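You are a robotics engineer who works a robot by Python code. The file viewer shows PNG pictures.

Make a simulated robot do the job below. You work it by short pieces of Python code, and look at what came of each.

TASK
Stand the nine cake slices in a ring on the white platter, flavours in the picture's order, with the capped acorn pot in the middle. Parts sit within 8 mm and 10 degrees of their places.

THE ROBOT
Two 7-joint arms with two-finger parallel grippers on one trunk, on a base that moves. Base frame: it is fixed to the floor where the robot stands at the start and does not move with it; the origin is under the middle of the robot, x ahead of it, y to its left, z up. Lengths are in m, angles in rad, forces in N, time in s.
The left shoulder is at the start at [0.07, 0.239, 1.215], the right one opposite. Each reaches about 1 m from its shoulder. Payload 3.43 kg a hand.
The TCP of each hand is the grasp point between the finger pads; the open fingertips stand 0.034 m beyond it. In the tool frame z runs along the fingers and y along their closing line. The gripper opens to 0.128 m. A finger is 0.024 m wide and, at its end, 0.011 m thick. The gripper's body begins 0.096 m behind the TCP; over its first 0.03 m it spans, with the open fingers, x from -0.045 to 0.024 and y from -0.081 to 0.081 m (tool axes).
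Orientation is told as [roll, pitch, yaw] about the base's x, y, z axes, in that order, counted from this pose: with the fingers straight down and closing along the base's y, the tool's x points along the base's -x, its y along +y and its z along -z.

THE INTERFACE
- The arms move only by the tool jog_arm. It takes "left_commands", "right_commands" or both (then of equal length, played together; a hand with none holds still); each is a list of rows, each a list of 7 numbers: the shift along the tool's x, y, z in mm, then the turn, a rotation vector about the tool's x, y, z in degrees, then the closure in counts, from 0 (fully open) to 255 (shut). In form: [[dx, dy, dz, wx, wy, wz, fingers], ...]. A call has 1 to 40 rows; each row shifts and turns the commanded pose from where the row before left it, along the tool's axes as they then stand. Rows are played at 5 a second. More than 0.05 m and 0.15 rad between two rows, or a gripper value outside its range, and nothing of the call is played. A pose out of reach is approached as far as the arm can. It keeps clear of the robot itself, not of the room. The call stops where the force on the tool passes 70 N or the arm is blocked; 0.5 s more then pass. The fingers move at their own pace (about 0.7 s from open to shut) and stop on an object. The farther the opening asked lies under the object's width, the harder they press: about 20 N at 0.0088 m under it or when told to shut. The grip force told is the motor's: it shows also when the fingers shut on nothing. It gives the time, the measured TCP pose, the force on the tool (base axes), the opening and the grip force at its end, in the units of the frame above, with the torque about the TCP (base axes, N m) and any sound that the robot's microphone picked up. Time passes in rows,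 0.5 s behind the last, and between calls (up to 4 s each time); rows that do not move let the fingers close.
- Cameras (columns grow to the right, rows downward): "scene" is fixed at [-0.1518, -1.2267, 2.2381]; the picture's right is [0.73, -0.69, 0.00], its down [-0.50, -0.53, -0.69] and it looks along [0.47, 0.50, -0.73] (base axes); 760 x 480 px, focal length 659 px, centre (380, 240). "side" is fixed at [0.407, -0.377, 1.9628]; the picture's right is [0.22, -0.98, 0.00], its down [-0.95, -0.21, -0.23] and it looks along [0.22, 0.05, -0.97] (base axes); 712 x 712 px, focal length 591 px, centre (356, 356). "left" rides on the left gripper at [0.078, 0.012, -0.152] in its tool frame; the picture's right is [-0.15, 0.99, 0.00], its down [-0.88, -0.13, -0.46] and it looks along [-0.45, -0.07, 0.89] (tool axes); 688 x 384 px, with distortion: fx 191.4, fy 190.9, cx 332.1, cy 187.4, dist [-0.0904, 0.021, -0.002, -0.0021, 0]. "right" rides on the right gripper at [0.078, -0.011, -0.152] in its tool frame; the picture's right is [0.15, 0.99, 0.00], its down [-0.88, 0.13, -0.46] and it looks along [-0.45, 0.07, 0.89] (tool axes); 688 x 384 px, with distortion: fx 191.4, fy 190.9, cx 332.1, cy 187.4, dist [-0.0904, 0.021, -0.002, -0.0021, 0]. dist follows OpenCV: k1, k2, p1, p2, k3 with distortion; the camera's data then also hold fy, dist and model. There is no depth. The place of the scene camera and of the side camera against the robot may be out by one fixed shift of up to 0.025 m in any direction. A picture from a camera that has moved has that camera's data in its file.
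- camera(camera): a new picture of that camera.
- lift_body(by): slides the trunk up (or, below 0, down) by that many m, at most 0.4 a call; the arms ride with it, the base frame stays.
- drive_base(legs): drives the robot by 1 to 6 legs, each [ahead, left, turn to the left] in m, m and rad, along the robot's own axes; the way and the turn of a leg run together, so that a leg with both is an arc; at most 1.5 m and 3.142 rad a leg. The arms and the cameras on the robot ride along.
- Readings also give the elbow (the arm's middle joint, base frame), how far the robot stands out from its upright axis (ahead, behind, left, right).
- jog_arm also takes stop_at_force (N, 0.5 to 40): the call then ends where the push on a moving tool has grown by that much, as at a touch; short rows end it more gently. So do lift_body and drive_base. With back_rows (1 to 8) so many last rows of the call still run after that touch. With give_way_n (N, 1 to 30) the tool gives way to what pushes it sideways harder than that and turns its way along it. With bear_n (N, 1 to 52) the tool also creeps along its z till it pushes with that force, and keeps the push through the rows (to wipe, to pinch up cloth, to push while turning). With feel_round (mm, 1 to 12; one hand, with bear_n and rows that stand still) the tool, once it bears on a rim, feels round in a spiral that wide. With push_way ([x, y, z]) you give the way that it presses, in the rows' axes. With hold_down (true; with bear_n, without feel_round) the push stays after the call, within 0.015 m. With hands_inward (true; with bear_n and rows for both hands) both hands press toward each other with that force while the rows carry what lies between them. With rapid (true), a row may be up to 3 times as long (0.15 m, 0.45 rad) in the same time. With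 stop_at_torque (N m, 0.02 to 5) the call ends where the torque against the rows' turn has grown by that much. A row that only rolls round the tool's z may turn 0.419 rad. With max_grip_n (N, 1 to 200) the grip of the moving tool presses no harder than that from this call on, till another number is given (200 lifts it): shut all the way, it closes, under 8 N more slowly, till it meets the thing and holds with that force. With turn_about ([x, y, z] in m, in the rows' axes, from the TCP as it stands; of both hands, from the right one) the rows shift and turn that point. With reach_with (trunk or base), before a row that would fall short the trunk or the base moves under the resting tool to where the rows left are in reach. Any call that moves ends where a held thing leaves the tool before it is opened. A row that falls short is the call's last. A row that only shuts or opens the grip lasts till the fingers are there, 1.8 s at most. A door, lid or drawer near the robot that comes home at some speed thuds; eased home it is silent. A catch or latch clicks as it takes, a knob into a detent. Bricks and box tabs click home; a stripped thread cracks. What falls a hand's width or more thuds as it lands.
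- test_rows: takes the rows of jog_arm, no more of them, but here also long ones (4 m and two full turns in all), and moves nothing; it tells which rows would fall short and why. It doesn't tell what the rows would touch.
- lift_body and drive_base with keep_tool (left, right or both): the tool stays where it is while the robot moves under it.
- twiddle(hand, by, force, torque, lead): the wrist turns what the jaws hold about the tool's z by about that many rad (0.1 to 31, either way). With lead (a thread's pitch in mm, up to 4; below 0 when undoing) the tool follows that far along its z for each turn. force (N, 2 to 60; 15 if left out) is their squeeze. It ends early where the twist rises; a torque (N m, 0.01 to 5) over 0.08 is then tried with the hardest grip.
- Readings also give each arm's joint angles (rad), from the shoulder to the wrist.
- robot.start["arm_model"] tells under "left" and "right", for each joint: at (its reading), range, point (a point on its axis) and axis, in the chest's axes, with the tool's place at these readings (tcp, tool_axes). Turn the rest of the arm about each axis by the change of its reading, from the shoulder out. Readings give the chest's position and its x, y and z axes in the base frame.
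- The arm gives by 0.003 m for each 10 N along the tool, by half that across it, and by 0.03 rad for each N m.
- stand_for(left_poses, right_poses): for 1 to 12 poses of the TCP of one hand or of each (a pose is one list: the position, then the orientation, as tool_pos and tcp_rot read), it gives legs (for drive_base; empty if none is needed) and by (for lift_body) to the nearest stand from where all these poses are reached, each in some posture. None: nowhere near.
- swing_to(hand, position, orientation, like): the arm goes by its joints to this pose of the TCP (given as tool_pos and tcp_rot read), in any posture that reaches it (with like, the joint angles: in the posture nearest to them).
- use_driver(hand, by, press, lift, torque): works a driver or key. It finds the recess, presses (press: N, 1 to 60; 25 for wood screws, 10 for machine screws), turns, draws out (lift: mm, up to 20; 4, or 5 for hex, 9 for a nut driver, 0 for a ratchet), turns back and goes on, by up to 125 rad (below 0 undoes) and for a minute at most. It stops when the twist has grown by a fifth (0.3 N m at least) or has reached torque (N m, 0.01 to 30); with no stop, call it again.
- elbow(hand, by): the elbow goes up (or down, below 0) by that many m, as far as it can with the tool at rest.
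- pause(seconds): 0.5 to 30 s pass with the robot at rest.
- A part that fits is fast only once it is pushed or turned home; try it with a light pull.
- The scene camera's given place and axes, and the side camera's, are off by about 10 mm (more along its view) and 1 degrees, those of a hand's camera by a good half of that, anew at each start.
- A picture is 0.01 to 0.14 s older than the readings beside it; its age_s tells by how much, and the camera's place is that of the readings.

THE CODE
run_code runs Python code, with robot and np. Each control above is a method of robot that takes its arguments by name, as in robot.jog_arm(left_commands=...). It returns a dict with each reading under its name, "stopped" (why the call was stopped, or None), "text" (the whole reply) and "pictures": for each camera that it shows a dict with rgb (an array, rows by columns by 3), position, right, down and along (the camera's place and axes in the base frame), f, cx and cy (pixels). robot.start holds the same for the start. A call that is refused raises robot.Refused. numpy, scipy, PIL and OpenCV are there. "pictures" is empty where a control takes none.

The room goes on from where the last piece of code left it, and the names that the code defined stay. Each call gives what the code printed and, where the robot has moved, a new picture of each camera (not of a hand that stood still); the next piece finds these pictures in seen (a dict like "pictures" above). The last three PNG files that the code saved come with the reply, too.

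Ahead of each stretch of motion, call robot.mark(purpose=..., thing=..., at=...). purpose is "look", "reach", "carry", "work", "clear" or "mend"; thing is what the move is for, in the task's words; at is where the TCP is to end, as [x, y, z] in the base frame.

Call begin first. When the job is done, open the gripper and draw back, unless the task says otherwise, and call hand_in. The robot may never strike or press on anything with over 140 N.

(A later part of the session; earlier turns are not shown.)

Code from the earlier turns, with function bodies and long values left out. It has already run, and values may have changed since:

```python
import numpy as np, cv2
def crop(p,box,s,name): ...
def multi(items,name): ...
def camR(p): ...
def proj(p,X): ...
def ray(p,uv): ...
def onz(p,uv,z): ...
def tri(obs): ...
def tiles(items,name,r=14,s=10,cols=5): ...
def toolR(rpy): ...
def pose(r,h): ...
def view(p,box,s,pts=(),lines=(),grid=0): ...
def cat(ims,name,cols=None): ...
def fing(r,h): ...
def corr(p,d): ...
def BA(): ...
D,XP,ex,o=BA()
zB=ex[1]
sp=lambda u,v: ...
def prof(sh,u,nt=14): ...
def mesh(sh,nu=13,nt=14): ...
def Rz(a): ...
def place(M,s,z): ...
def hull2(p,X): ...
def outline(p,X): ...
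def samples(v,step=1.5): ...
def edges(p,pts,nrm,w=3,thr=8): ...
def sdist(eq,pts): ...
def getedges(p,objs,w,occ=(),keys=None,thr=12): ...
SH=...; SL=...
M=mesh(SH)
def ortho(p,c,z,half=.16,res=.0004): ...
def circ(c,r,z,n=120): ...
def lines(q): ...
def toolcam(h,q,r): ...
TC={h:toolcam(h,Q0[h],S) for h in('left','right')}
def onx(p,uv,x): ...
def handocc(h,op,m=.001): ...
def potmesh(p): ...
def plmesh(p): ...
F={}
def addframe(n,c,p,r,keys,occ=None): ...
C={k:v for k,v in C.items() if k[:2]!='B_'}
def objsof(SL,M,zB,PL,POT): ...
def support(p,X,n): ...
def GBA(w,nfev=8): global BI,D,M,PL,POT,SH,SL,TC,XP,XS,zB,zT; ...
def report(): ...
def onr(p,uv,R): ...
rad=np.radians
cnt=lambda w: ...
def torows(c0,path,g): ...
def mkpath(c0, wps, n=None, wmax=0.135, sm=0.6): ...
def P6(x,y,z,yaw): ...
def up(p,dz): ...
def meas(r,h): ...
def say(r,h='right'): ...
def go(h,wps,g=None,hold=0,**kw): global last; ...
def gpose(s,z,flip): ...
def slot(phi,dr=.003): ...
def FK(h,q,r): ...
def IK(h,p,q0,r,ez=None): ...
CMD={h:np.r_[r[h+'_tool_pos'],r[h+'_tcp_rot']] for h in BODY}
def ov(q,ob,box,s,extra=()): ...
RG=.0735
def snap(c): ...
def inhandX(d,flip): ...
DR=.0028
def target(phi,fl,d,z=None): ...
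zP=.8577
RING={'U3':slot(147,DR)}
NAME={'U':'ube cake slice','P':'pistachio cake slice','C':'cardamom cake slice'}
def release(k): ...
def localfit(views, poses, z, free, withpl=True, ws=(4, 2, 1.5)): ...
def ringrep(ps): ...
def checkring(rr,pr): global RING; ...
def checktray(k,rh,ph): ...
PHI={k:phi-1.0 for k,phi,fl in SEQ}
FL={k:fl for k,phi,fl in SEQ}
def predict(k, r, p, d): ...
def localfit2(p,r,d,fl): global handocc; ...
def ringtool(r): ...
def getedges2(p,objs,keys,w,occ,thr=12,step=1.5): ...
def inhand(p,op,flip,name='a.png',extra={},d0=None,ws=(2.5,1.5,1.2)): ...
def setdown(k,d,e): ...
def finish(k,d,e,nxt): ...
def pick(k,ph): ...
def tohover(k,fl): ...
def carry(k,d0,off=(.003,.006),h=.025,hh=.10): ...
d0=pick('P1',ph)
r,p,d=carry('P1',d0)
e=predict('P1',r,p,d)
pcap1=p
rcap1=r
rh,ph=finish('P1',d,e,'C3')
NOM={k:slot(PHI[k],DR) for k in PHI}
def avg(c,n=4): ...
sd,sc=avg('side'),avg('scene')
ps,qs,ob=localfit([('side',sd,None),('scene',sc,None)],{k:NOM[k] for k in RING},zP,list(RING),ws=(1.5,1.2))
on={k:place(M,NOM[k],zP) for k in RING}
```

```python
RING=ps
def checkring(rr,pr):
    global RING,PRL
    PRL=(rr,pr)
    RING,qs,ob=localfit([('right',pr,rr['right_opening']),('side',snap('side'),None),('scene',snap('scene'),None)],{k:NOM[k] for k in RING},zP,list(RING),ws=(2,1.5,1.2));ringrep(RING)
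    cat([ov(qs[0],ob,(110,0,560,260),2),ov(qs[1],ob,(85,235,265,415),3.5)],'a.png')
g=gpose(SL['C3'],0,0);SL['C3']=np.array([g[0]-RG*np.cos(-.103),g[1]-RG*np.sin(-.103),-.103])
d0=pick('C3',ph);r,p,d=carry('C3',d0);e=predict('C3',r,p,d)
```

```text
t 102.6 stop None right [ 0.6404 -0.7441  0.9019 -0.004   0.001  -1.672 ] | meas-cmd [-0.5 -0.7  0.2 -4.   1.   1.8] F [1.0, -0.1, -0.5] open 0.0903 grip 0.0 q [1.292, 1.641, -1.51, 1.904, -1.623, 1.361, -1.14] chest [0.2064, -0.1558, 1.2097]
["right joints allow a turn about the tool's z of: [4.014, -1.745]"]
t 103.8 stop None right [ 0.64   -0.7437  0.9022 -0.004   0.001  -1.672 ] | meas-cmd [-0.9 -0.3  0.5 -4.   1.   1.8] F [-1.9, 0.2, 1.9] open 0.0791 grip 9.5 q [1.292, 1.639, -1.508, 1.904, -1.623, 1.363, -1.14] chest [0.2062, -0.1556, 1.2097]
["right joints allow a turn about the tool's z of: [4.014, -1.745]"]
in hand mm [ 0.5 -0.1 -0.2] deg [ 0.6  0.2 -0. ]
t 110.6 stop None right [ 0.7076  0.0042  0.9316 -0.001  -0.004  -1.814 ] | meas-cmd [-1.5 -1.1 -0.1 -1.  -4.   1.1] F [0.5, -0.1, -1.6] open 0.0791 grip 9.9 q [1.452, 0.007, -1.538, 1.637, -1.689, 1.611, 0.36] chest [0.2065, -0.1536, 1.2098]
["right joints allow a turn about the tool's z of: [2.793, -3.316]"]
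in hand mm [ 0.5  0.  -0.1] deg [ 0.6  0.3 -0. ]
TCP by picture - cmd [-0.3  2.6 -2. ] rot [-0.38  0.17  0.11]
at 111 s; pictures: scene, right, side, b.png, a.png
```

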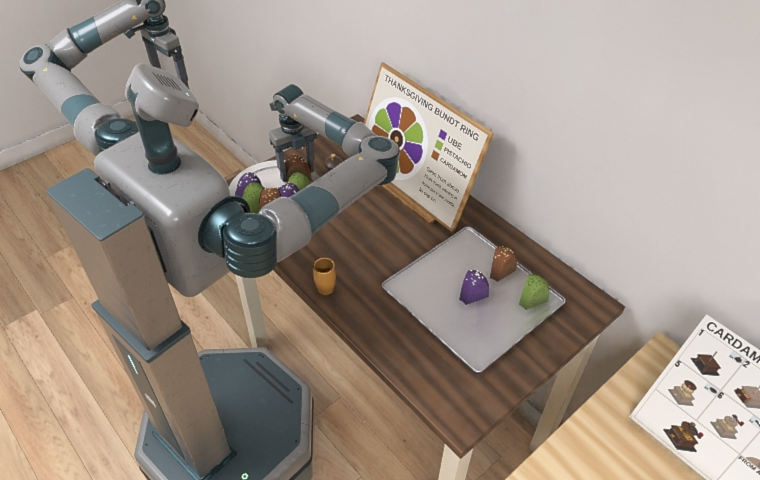

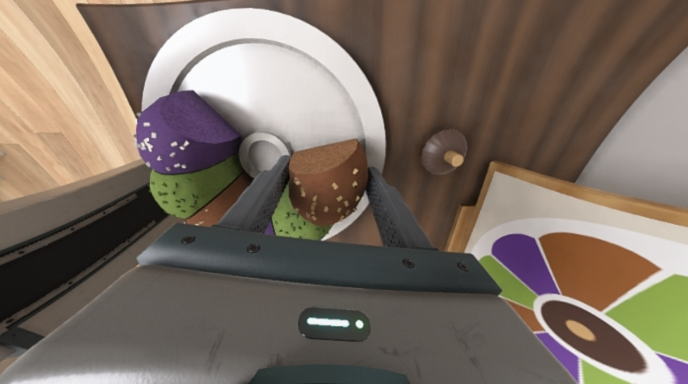

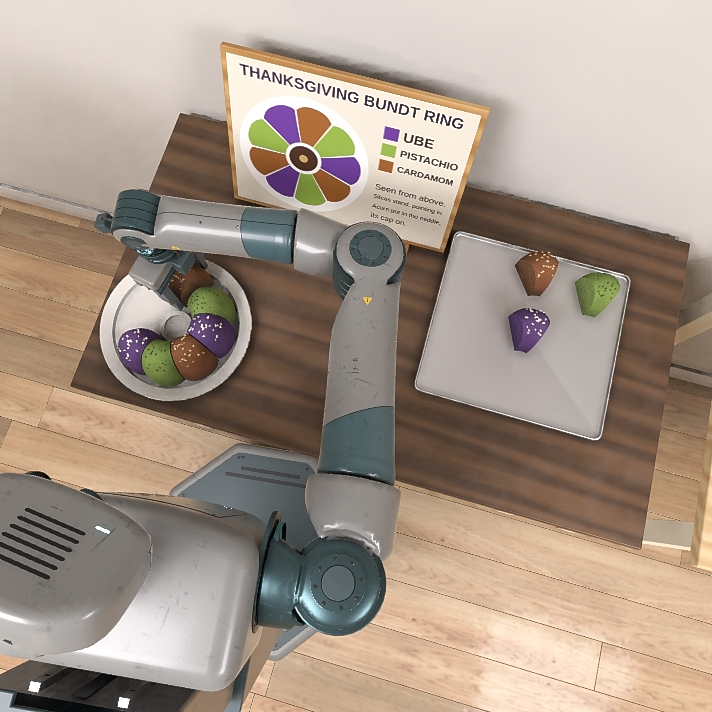

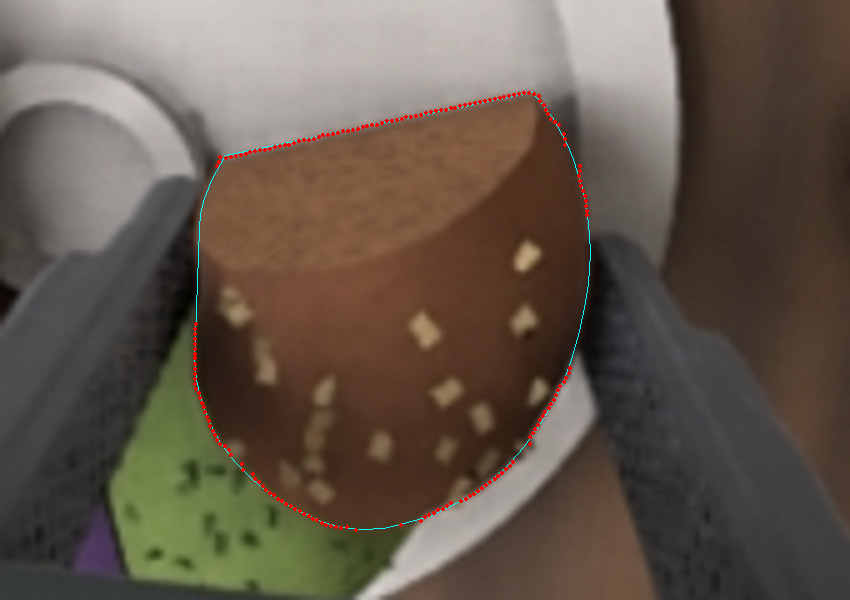

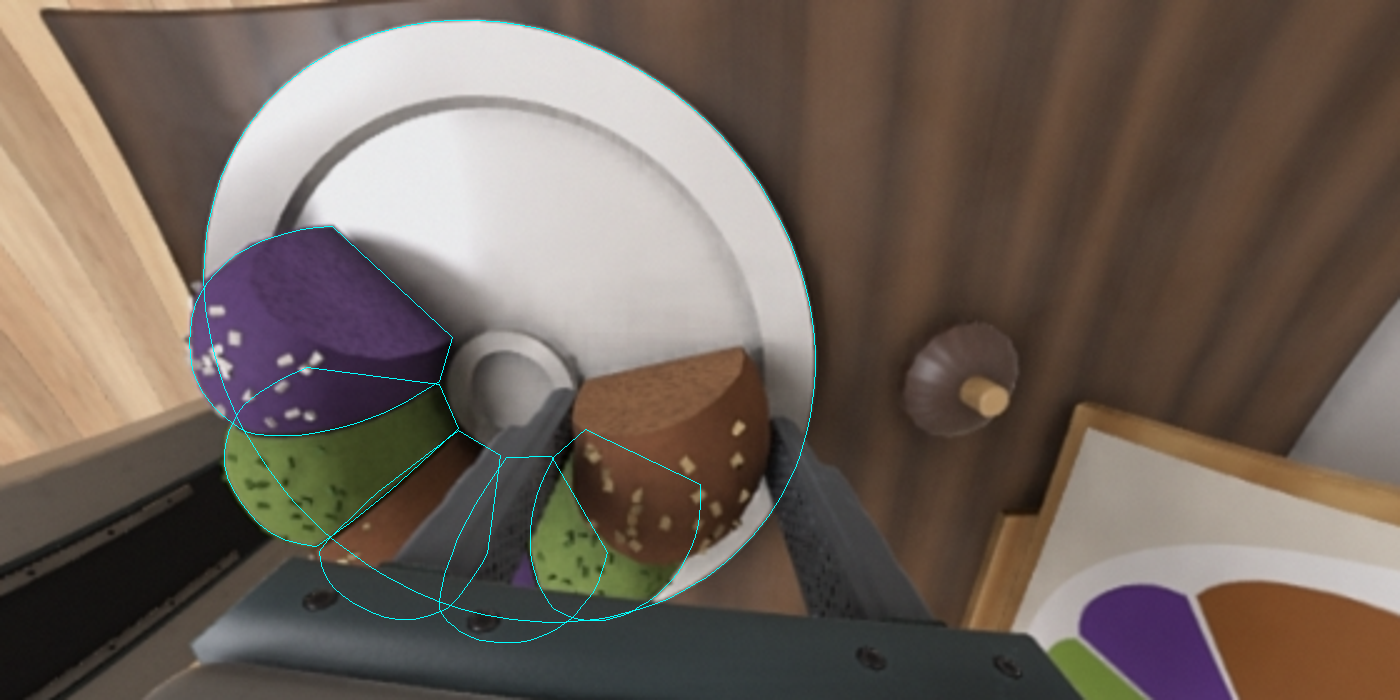

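```python
def addplat(n,p,r,ks,d=None,fl=0,c='right'):
    q=corr(p,D[c]);oc=[hull2(q,place(M,NOM[k],zP))[1]-[0,0,3] for k in ks]
    if d is not None:oc.append(hull2(TC['right'],inhandX(d,fl))[1]-[0,0,2])
    addframe(n,c,p,r,['pl'],oc);F[n]['gone']=list(SL)
pcap2,rcap2=p,r
addplat('right9',pcap1,rcap1,['U3','P3','C2','U1'],d);addplat('right10',p,r,list(RING),d)
C['capTop'].update(right7=(110+59/5,1088/5),right10=(60+993/2.5,401/2.5))
TCold=TC;old={k:v.copy() for k,v in SL.items()};SHold=SH.copy()
for w in(3,1.5):QQ,o=GBA(w)
report();print({k:np.round((gpose(SL[k],0,0)-gpose(old[k],0,0))[[0,1,5]]*1000,1) for k in SL})
for f,v in F.items():
    if v['c']=='right':
        t,R=pose(v['r'],'right');print(f,R.T@(v['p']['position']-t)*1000,R.T@(QQ[f]['position']-t)*1000)
print(TCold['right']['position'],TC['right']['position'])
```

```text
D {'side': array([ 0.0005,  0.0153, -0.0004,  0.0032,  0.0072, -0.0018]), 'scene': array([-0.0109,  0.0095, -0.006 , -0.0168,  0.0184,  0.0054]), 'left': array([-0.0054, -0.0075, -0.0037,  0.0037, -0.0065,  0.0009]), 'right': array([ 0.0032,  0.0017, -0.0028,  0.0037, -0.0005,  0.0053])} 
FD {'left': array([ 0.0008, -0.0004, -0.0001, -0.0002, -0.0007, -0.0006]), 'right': array([ 0.0008,  0.0001, -0.0002,  0.0005,  0.0004, -0.0007]), 'left1': array([-0.0002,  0.0003, -0.0004, -0.0008, -0.0008, -0.0002]), 'right1': array([-0.0002,  0.0002, -0.0003,  0.0013, -0.0005, -0.0003]), 'left2': array([-0.0003,  0.    ,  0.0002,  0.0004,  0.0011,  0.0003]), 'left3': array([-0.0008,  0.0001, -0.0003,  0.0004,  0.0002,  0.0005]), 'right3': array([ 0.0009,  0.0013, -0.0008, -0.0003,  0.0001,  0.0013]), 'right4': array([ 0.0007, -0.0003,  0.0001, -0.0001, -0.0008, -0.0001]), 'right5': array([-0.0004, -0.0009,  0.0002, -0.0012, -0.0002,  0.0001]), 'right7':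 array([ 0.0001, -0.0008,  0.0017,  0.0007,  0.0025,  0.0002]), 'right8': array([-0.0001,  0.0011,  0.0004, -0.0013, -0.0003, -0.0012]), 'right9': array([-0.0002, -0.0003, -0.0003,  0.0004,  0.0005,  0.0004]), 'right10': array([-0.    , -0.0006, -0.    ,  0.0003,  0.0003,  0.0007])} 
zB,zT 0.8533965739473007 0.8498827750242709 PL [0.6307 0.0179 0.8684 0.1454] 
POT [ 0.5032 -0.355   0.8499  0.9449  0.0207  0.0252  0.0286  0.0284  0.0236] 
SH [0.0362 0.1038 0.114  0.0776 0.0843 0.3432 0.8885 0.6696 1.1111 0.9225 0.479  2.5395] {'side': np.float64(-0.07168191264832299), 'scene': np.float64(0.010222525699848686), 'left': np.float64(-0.008890561111067537), 'right': np.float64(0.01818895522606873)}
{'capTop': array([0.8507, 0.0027, 0.8911]), 'ringC': array([0.6306, 0.0179, 0.8654]), 'potTop': array([ 0.5034, -0.3549,  0.9445])}
{'P1': array([ 0.8099, -0.5294, -0.0713]), 'C1': array([ 0.8147, -0.6545,  0.1972]), 'P2': array([ 0.7963, -0.7589,  0.0064]), 'C2': array([ 0.8508, -0.5334,  3.0718]), 'U2': array([ 0.6961, -0.6395, -0.0093]), 'U3': array([ 0.69  , -0.7746,  0.4273]), 'U1': array([ 0.5959, -0.5183, -0.0451]), 'P3': array([ 0.7366, -0.6428,  3.0183]), 'C3': array([ 0.5674, -0.7366, -0.0857])}
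{'P1': array([-0.5,  0. , -9.8]), 'C1': array([-0.4,  0.3,  0.1]), 'P2': array([-0.5,  0.5,  0.9]), 'C2': array([-0.5,  0.2, -6.6]), 'U2': array([-0.4,  0.3,  0.5]), 'U3': array([-0.4,  0.4,  1.4]), 'U1': array([-0.2, -0. , -5.5]), 'P3': array([-0.3,  0.2,  0.4]), 'C3': array([-0.2,  0.5, 17.3])}
right [  76.1819  -11.4518 -152.2479] [  76.5552   -7.4251 -155.7356]
right1 [  76.6938  -10.7446 -153.8163] [  76.8511   -7.7618 -157.4466]
right3 [  77.9136  -12.5672 -151.0699] [  77.5308   -8.3131 -155.6084]
right4 [  77.4681  -12.1556 -151.67  ] [  78.009    -8.276  -154.6913]
right5 [  76.3548  -12.3163 -152.4233] [  77.2038   -9.5489 -155.0248]
right7 [  77.0801  -11.9331 -153.3653] [  77.2484   -8.558  -154.6967]
right8 [  77.5159  -12.8614 -153.3847] [  76.5958   -9.5285 -156.7027]
right9 [  77.043   -10.2167 -151.2544] [  77.6618   -7.2399 -154.6185]
right10 [  77.5095  -10.4662 -151.5009] [  78.3013   -7.3644 -154.4288]
[ 0.0761 -0.0081 -0.1552] [ 0.0764 -0.0082 -0.1555]
at 111 s; pictures: none, as the robot has not moved
```

```python
zP=.8587;NOM={k:slot(PHI[k],DR) for k in PHI}
RING,qs,ob=localfit([('side',sd,None),('scene',sc,None)],{k:NOM[k] for k in RING},zP,list(RING),ws=(1.5,1.2))
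d=inhand(p,r['right_opening'],0,'b.png',ringtool(r),d,(1.5,1.2));e=predict('C3',r,p,d)
rh,ph=finish('C3',d,e,'U2')
```

```text
in hand mm [0.5 0.4 0.4] deg [ 0.5  0.2 -0. ]
TCP by picture - cmd [-0.9  1.6 -1.5] rot [-0.32  0.21  0.12]
t 113.5 stop stopped in row 12 (right hand): the force on the tool changed by as much as was asked; the commanded pose now lies on the row's line, as far along as the tool got right [ 0.705  -0.0019  0.908  -0.001  -0.004  -1.814 ] | meas-cmd [ 0.9 -1.1  2.3 -1.  -4.   1.1] F [-0.3, -1.4, 0.9] open 0.0791 grip 9.6 q [1.421, 0.021, -1.564, 1.656, -1.721, 1.588, 0.365] chest [0.2063, -0.1537, 1.2098]
["right joints allow a turn about the tool's z of: [2.793, -3.316]", "stopped in row 12 (right hand): the force on the tool changed by as much as was asked; the commanded pose now lies on the row's line, as far along as the tool got"]
height over nominal mm 0.3
t 114.1 stop None right [ 0.7048 -0.0018  0.908  -0.003  -0.006  -1.812 ] | meas-cmd [ 0.7 -1.   0.  -3.  -6.   3.1] F [0.4, 0.4, -0.1] open 0.09 grip 0.1 q [1.421, 0.021, -1.564, 1.655, -1.719, 1.588, 0.365] chest [0.2064, -0.1536, 1.2098]
["right joints allow a turn about the tool's z of: [2.793, -3.316]"]
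t 119.6 stop None right [ 0.7697 -0.6404  0.9973 -0.001  -0.001  -1.581 ] | meas-cmd [ 0.1 -0.2 -0.1 -1.  -1.  -0.9] F [-0.2, -0.9, -0.2] open 0.09 grip 0.0 q [1.47, 1.286, -1.375, 1.768, -1.581, 1.672, -1.023] chest [0.2087, -0.1552, 1.2094]
["right joints allow a turn about the tool's z of: [4.014, -1.92]"]
U3 radial out 2.2 lateral -0.2 mm, turn -0.5 deg
P3 radial out 2.2 lateral -0.5 mm, turn -0.3 deg
C2 radial out 1.8 lateral -0.3 mm, turn 2.9 deg
U1 radial out 1.4 lateral 1.1 mm, turn -0.3 deg
P1 radial out 2.8 lateral -0.2 mm, turn -0.1 deg
C3 radial out 3.1 lateral -0.1 mm, turn -1.6 deg
U2 refit-model [-0.2  0.1 -7.2] view shift [-0.2  1.3  0.4]
at 120 s; pictures: scene, right, side, b.png, a.png
```

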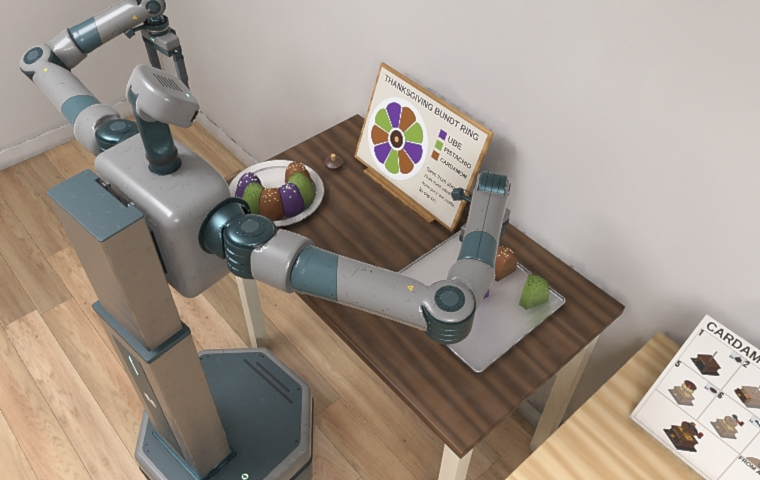

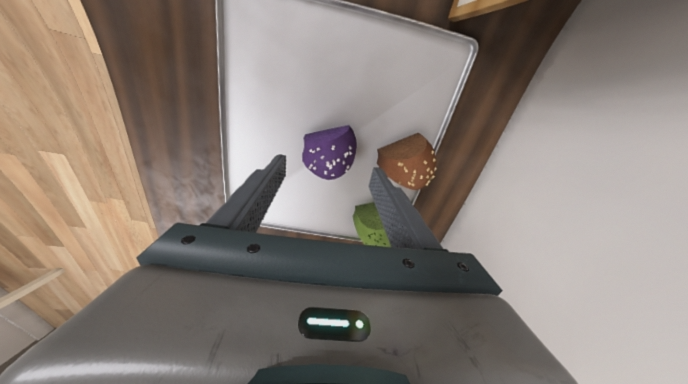

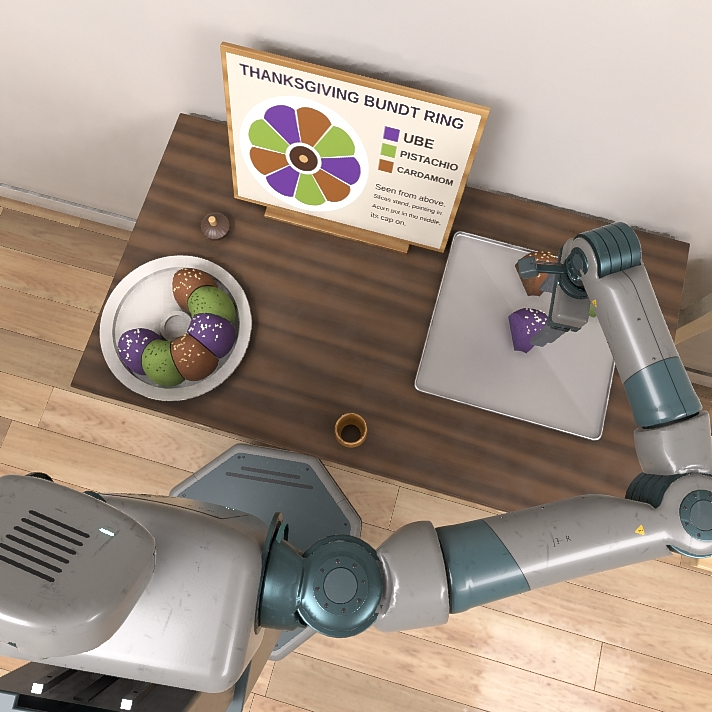

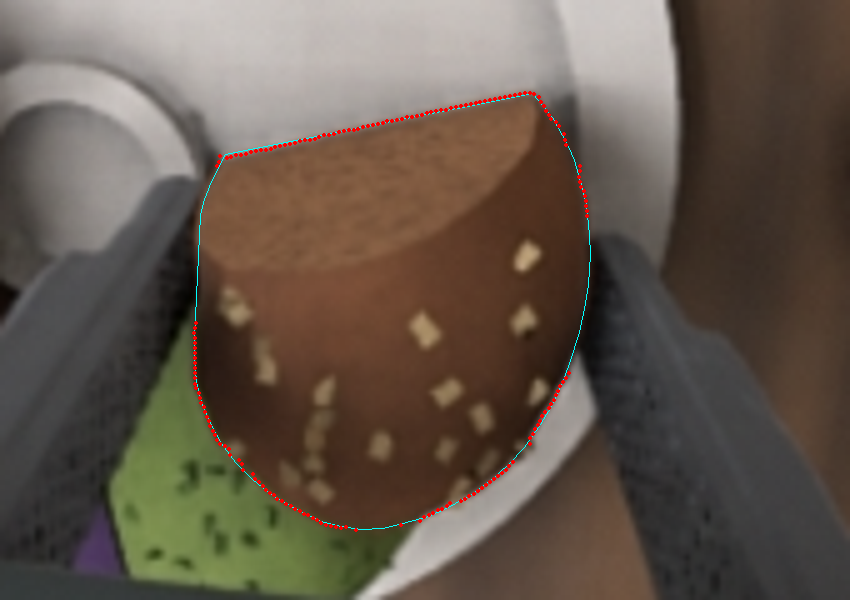

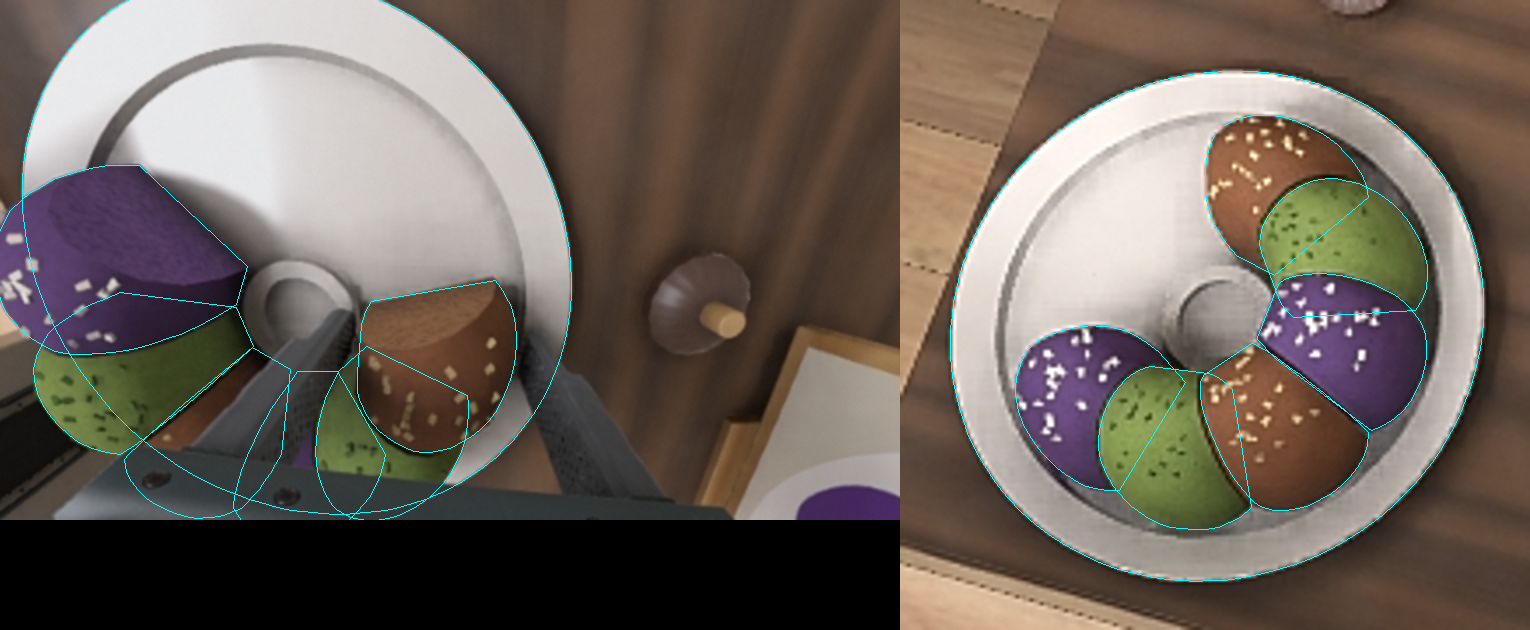

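```python
PCAP3=PRL
d0=pick('U2',ph);r,p,d=carry('U2',d0);e=predict('U2',r,p,d)
```

```text
t 121.7 stop None right [ 0.7698 -0.6411  0.9022  0.001  -0.001  -1.581 ] | meas-cmd [ 0.2 -0.9 -0.2  1.  -1.  -0.9] F [0.3, 1.3, 0.0] open 0.09 grip 0.1 q [1.306, 1.278, -1.426, 1.749, -1.667, 1.477, -1.03] chest [0.2086, -0.1552, 1.2094]
["right joints allow a turn about the tool's z of: [4.014, -1.92]"]
t 122.7 stop None right [ 0.7698 -0.6409  0.9023 -0.003  -0.001  -1.581 ] | meas-cmd [ 0.2 -0.7 -0.1 -3.  -1.  -0.9] F [-0.7, -0.5, -0.5] open 0.0794 grip 10.1 q [1.306, 1.276, -1.424, 1.749, -1.667, 1.48, -1.03] chest [0.2087, -0.1553, 1.2093]
["right joints allow a turn about the tool's z of: [4.014, -1.92]"]
in hand mm [0.5 1.  0.5] deg [ 0.4  0.2 -0. ]
t 129.4 stop None right [ 0.6996  0.055   0.9309 -0.001   0.001  -1.119 ] | meas-cmd [ 0.3 -2.  -1.8 -1.   1.  -2. ] F [0.0, 0.2, -0.8] open 0.0794 grip 9.6 q [1.456, -0.108, -1.545, 1.52, -1.689, 1.6, -0.339] chest [0.2074, -0.1531, 1.2096]
["right joints allow a turn about the tool's z of: [3.491, -2.618]"]
in hand mm [0.4 1.3 1.3] deg [-0.  0. -0.]
TCP by picture - cmd [-0.5 -0.4 -1.8] rot [-0.16  0.2  -0.07]
at 129 s; pictures: scene, right, side, b.png, a.png
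```

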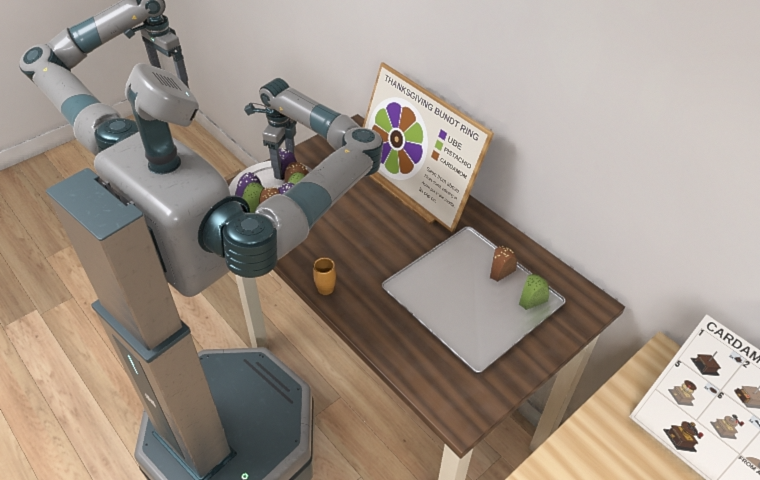

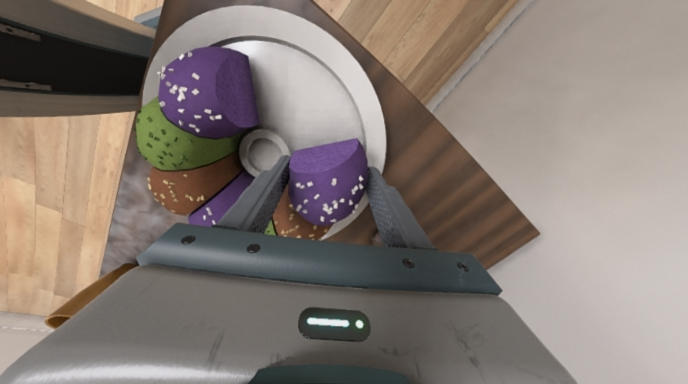

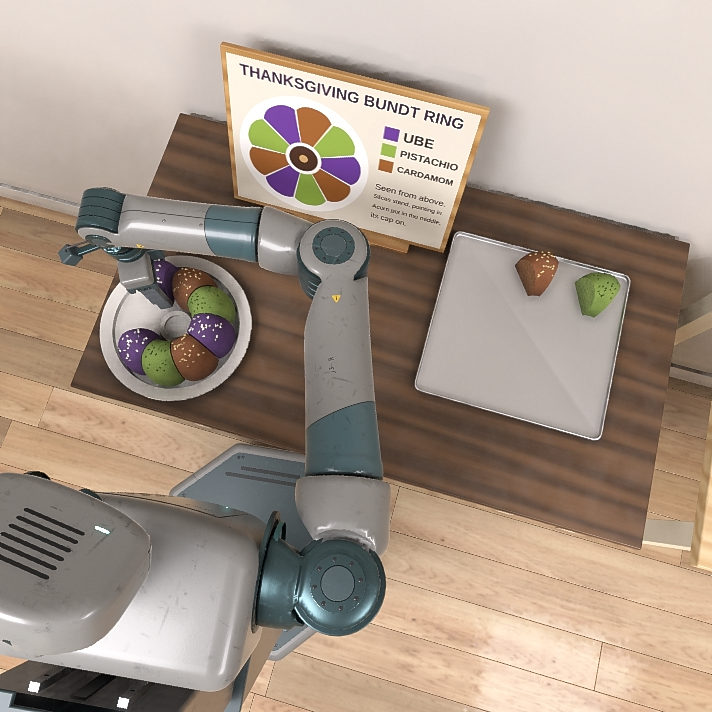

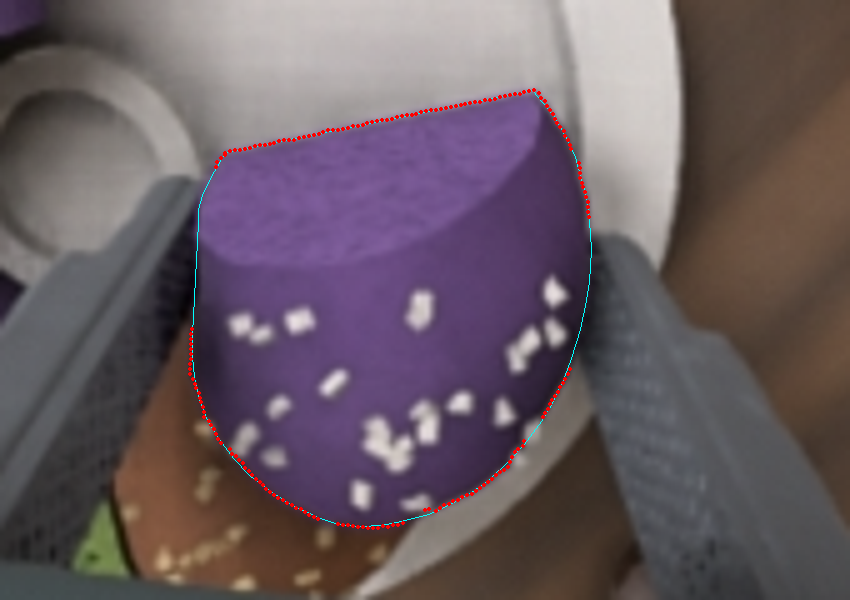

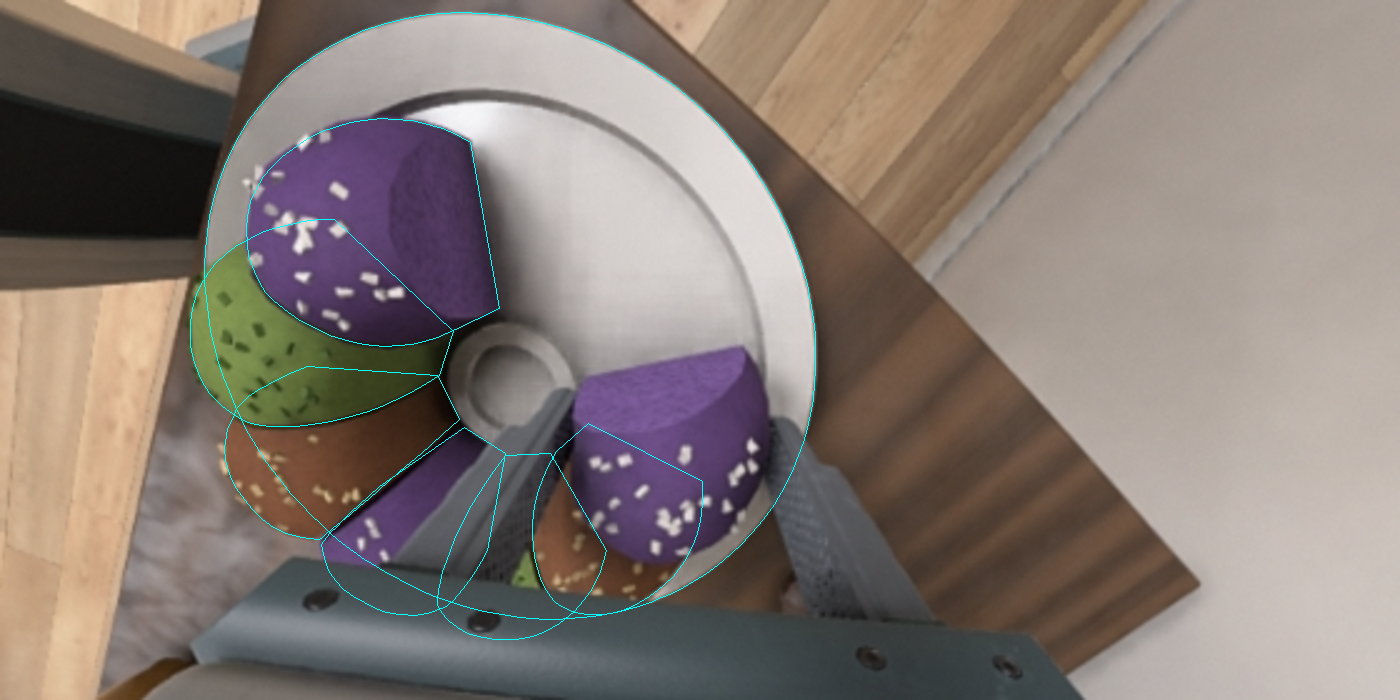

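```python
def setdown(k,d,e):
    em=(meas(last,'right')-CMD['right'])[:3];CMD['right'][:3]+=.75*e+.25*em
    b=target(PHI[k],FL[k],d)
    r=go('right',[(up(b,.009),.005),(up(b,.003),.003),(up(b,-.003),.0015)],hold=1,stop_at_force=4)
    z=r['right_tool_pos'][2]
    if r['stopped']:CMD['right'][2]=z
    print('height over nominal mm',round((z-b[2])*1000,1));assert abs(z-b[2])<.003
    RING[k]=slot(PHI[k],DR)
rh,ph=finish('U2',d,e,'P2')
```

```text
t 132.0 stop None right [ 0.6982  0.0503  0.9091 -0.003  -0.003  -1.119 ] | meas-cmd [-1.3  0.2  4.4 -3.  -3.  -2. ] F [-0.7, 0.2, 3.9] open 0.0794 grip 9.1 q [1.426, -0.099, -1.573, 1.524, -1.717, 1.576, -0.342] chest [0.207, -0.1532, 1.2097]
["right joints allow a turn about the tool's z of: [3.491, -2.618]"]
height over nominal mm 1.4
t 132.8 stop None right [ 0.699   0.05    0.9068 -0.004  -0.003  -1.119 ] | meas-cmd [-0.5 -0.1  2.1 -4.  -3.  -2. ] F [-0.7, 0.5, -0.4] open 0.0902 grip 0.0 q [1.424, -0.099, -1.574, 1.522, -1.717, 1.574, -0.342] chest [0.2072, -0.1531, 1.2096]
["right joints allow a turn about the tool's z of: [3.491, -2.618]"]
t 139.0 stop None right [ 0.8716 -0.7602  0.9983 -0.004   0.006  -1.563 ] | meas-cmd [ 1.8 -1.8  0.9 -4.   6.   1.4] F [-0.5, -1.0, -0.1] open 0.0902 grip 0.0 q [1.52, 1.103, -1.395, 1.098, -1.646, 1.677, -1.529] chest [0.2067, -0.1565, 1.2092]
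["right joints allow a turn about the tool's z of: [4.538, -1.396]"]
U3 radial out 2.5 lateral -0.2 mm, turn 2.0 deg
P3 radial out 2.2 lateral -0.9 mm, turn -0.5 deg
C2 radial out 1.0 lateral 1.2 mm, turn -0.9 deg
U1 radial out 1.1 lateral 1.0 mm, turn 0.3 deg
P1 radial out 2.6 lateral -0.3 mm, turn -0.3 deg
C3 radial out 2.9 lateral 0.4 mm, turn 0.1 deg
U2 radial out 3.0 lateral 0.3 mm, turn -1.8 deg
P2 refit-model [ -0.3  -0.4 -23. ] view shift [0.3 1.4 0. ]
at 139 s; pictures: scene, right, side, a.png
```

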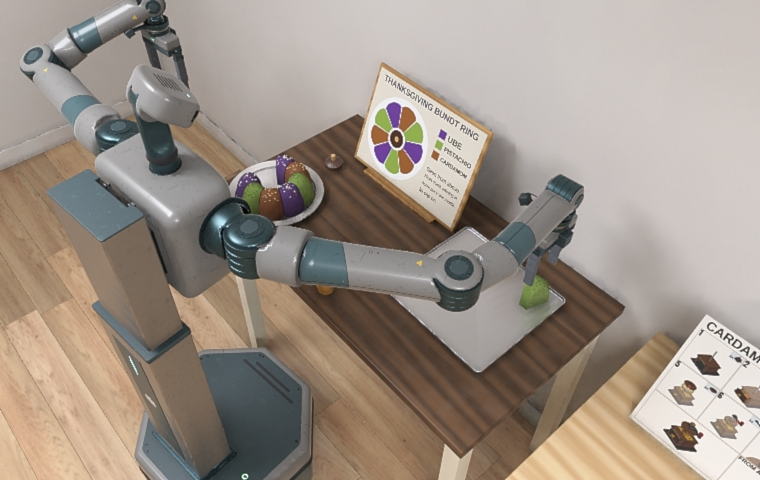

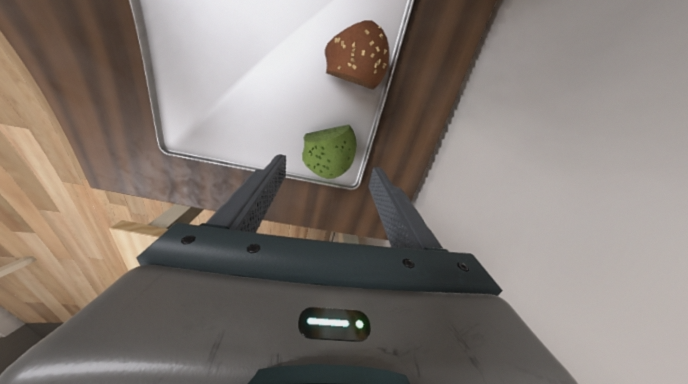

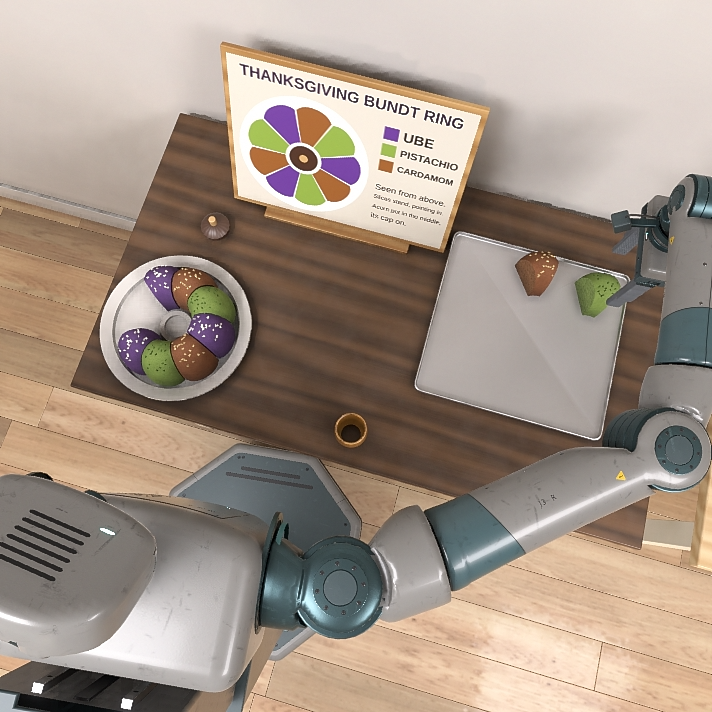

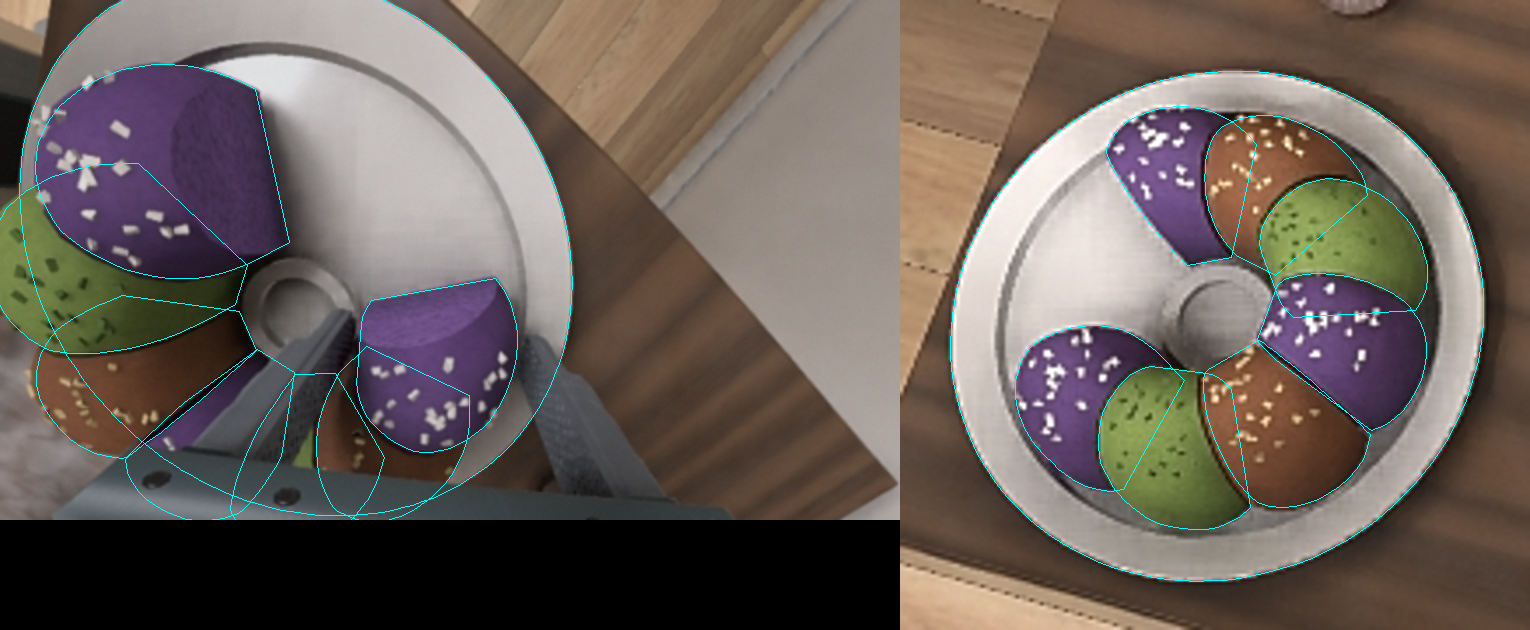

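```python
d0=pick('P2',ph);r,p,d=carry('P2',d0,off=(.004,.005));e=predict('P2',r,p,d)
```

```text
t 141.2 stop None right [ 0.8697 -0.7576  0.9016 -0.001  -0.003  -1.564 ] | meas-cmd [-0.1  0.8 -0.8 -1.  -3.   0.4] F [0.5, 0.2, 0.2] open 0.0902 grip 0.0 q [1.354, 1.1, -1.408, 1.101, -1.646, 1.497, -1.522] chest [0.2068, -0.1565, 1.2092]
["right joints allow a turn about the tool's z of: [4.538, -1.396]"]
t 142.3 stop None right [ 0.87   -0.7577  0.9015 -0.002  -0.003  -1.564 ] | meas-cmd [ 0.2  0.7 -0.9 -2.  -3.   0.4] F [0.7, 0.0, 0.6] open 0.0791 grip 10.7 q [1.354, 1.098, -1.407, 1.1, -1.646, 1.497, -1.522] chest [0.2068, -0.1565, 1.2092]
["right joints allow a turn about the tool's z of: [4.538, -1.396]"]
in hand mm [ 0.5 -0.6  0.7] deg [0.5 0.2 0. ]
t 149.8 stop None right [ 0.6578  0.0929  0.9348 -0.002   0.002  -0.418 ] | meas-cmd [-0.2 -0.2  2.1 -2.   2.   0.9] F [0.2, 0.2, -0.9] open 0.0791 grip 9.5 q [1.47, -0.209, -1.562, 1.506, -1.672, 1.59, -0.951] chest [0.2069, -0.1523, 1.2097]
["right joints allow a turn about the tool's z of: [4.014, -1.92]"]
in hand mm [ 0.4 -0.3  1.4] deg [ 0.1  0.  -0. ]
TCP by picture - cmd [-0.8  1.8  0.8] rot [-0.01  0.31 -0.4 ]
at 150 s; pictures: scene, right, side, b.png, a.png
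```

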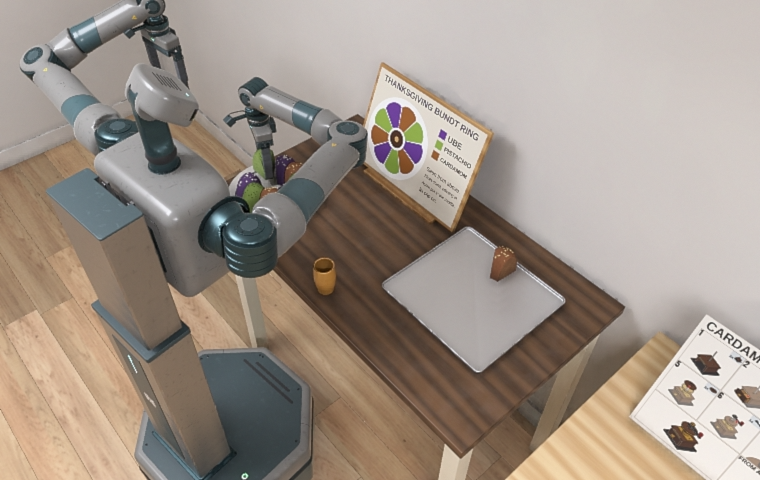

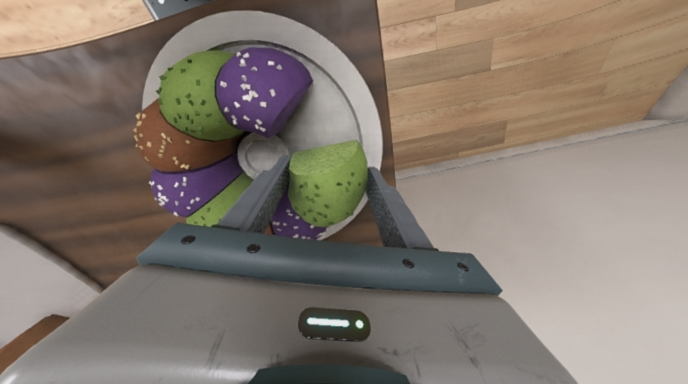

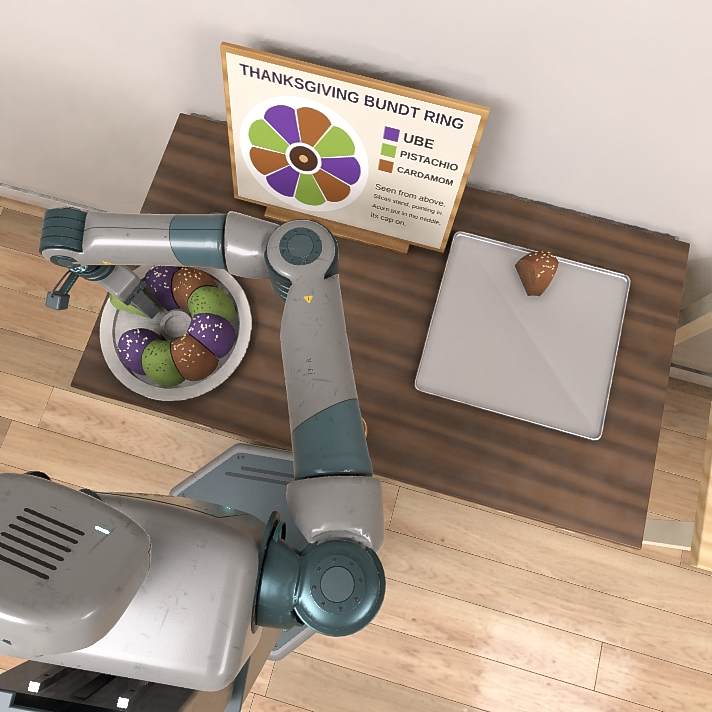

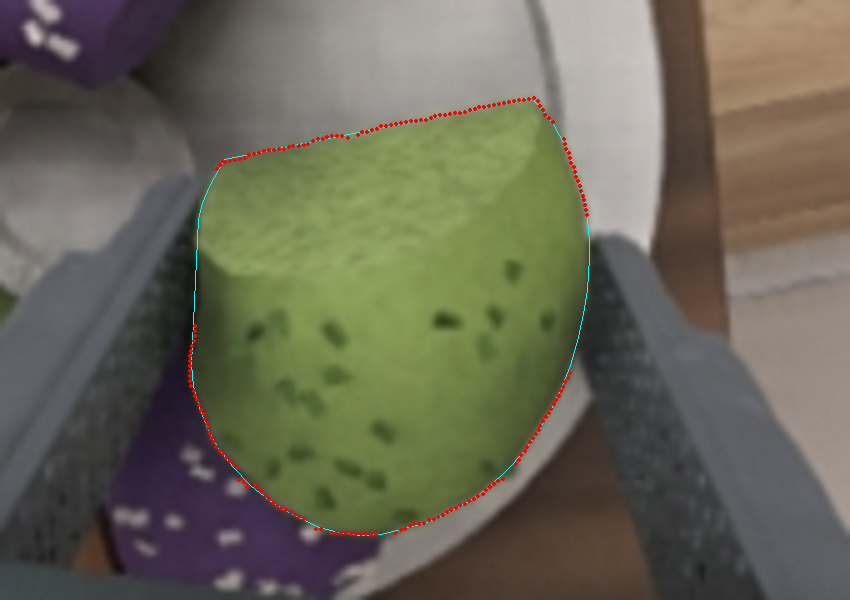

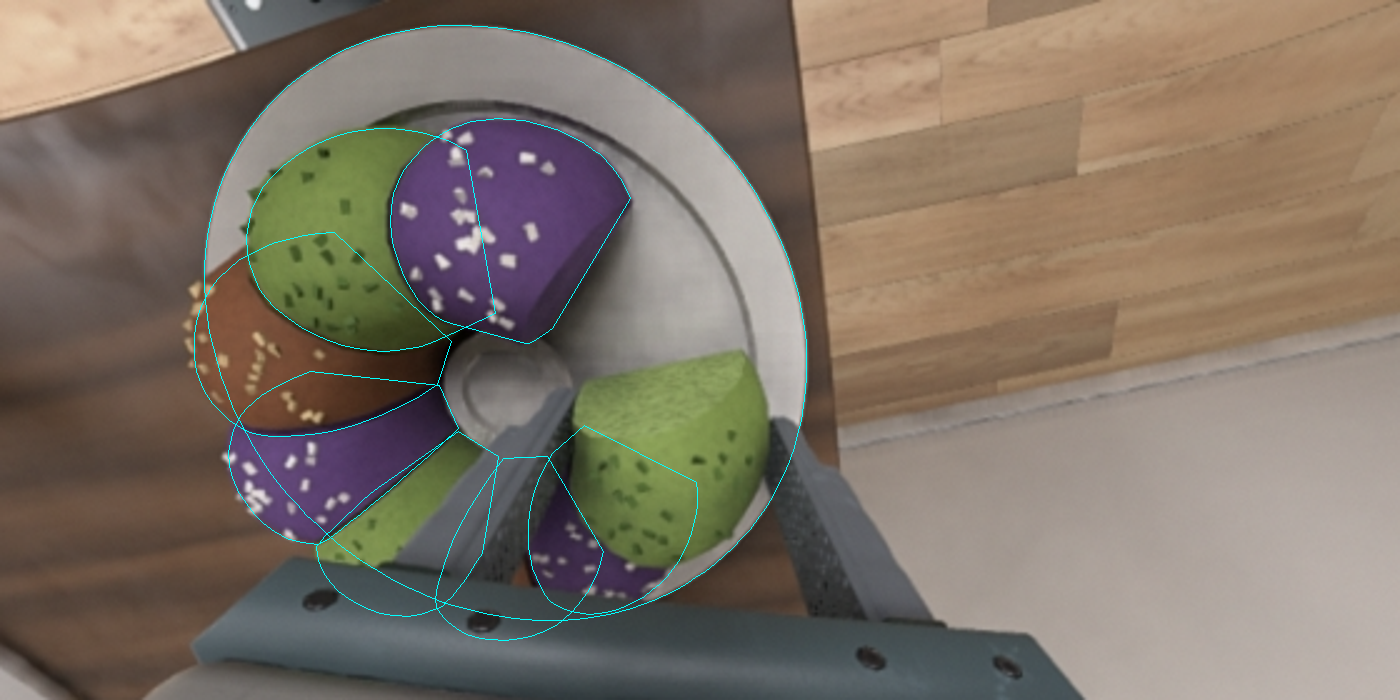

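```python
def tohover(k,fl):
    b=CMD['right'].copy();a=gpose(SL[k],zB,fl)
    robot.mark(purpose="reach",thing=NAME[k[0]],at=a[:3].tolist())
    m=up(b+(a-b)*.7,.115);m[0]-=.02
    r=go('right',[(up(b,.02),.015),(up(b,.10),.03),(m,.045),(up(a,.095),.045)]);return r,snap('right')
rh,ph=finish('P2',d+[0,.0005,0,0,0,0],e,'C1')
```

```text
t 152.6 stop stopped in row 12 (right hand): the force on the tool changed by as much as was asked; the commanded pose now lies on the row's line, as far along as the tool got right [ 0.6614  0.0862  0.9075 -0.002   0.002  -0.418 ] | meas-cmd [-0.3 -1.   2.8 -2.   2.   0.9] F [0.5, 0.5, -0.3] open 0.0791 grip 9.8 q [1.436, -0.19, -1.597, 1.511, -1.703, 1.56, -0.96] chest [0.2067, -0.1525, 1.2096]
["right joints allow a turn about the tool's z of: [4.014, -1.92]", "stopped in row 12 (right hand): the force on the tool changed by as much as was asked; the commanded pose now lies on the row's line, as far along as the tool got"]
height over nominal mm -0.2
t 153.2 stop None right [ 0.6611  0.086   0.9074 -0.002   0.002  -0.418 ] | meas-cmd [-0.6 -1.2 -0.1 -2.   2.   0.9] F [-0.1, -0.4, 0.9] open 0.0901 grip 0.1 q [1.436, -0.19, -1.597, 1.513, -1.703, 1.56, -0.96] chest [0.2069, -0.1524, 1.2097]
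["right joints allow a turn about the tool's z of: [4.014, -1.92]"]
t 158.8 stop None right [ 0.8861 -0.6427  0.9983 -0.004   0.003  -1.368 ] | meas-cmd [-0.7 -2.6  0.9 -4.   3.   5.6] F [0.2, 0.0, 0.1] open 0.0901 grip 0.1 q [1.515, 1.028, -1.396, 1.318, -1.628, 1.686, -1.429] chest [0.2073, -0.1559, 1.207]
["right joints allow a turn about the tool's z of: [4.363, -1.571]"]
U3 radial out 2.8 lateral -0.2 mm, turn -1.6 deg
P3 radial out 2.5 lateral -0.5 mm, turn 2.1 deg
C2 radial out 1.4 lateral -0.6 mm, turn 2.5 deg
U1 radial out 1.5 lateral 1.1 mm, turn -2.7 deg
P1 radial out 2.6 lateral -0.4 mm, turn -0.2 deg
C3 radial out 3.0 lateral 0.6 mm, turn -0.2 deg
U2 radial out 2.4 lateral 1.4 mm, turn -1.9 deg
P2 radial out 3.1 lateral 0.6 mm, turn -1.8 deg
C1 refit-model [-0.2  2.  -6.8] view shift [-0.1  0.3 -0.4]
at 159 s; pictures: scene, right, side, a.png
```

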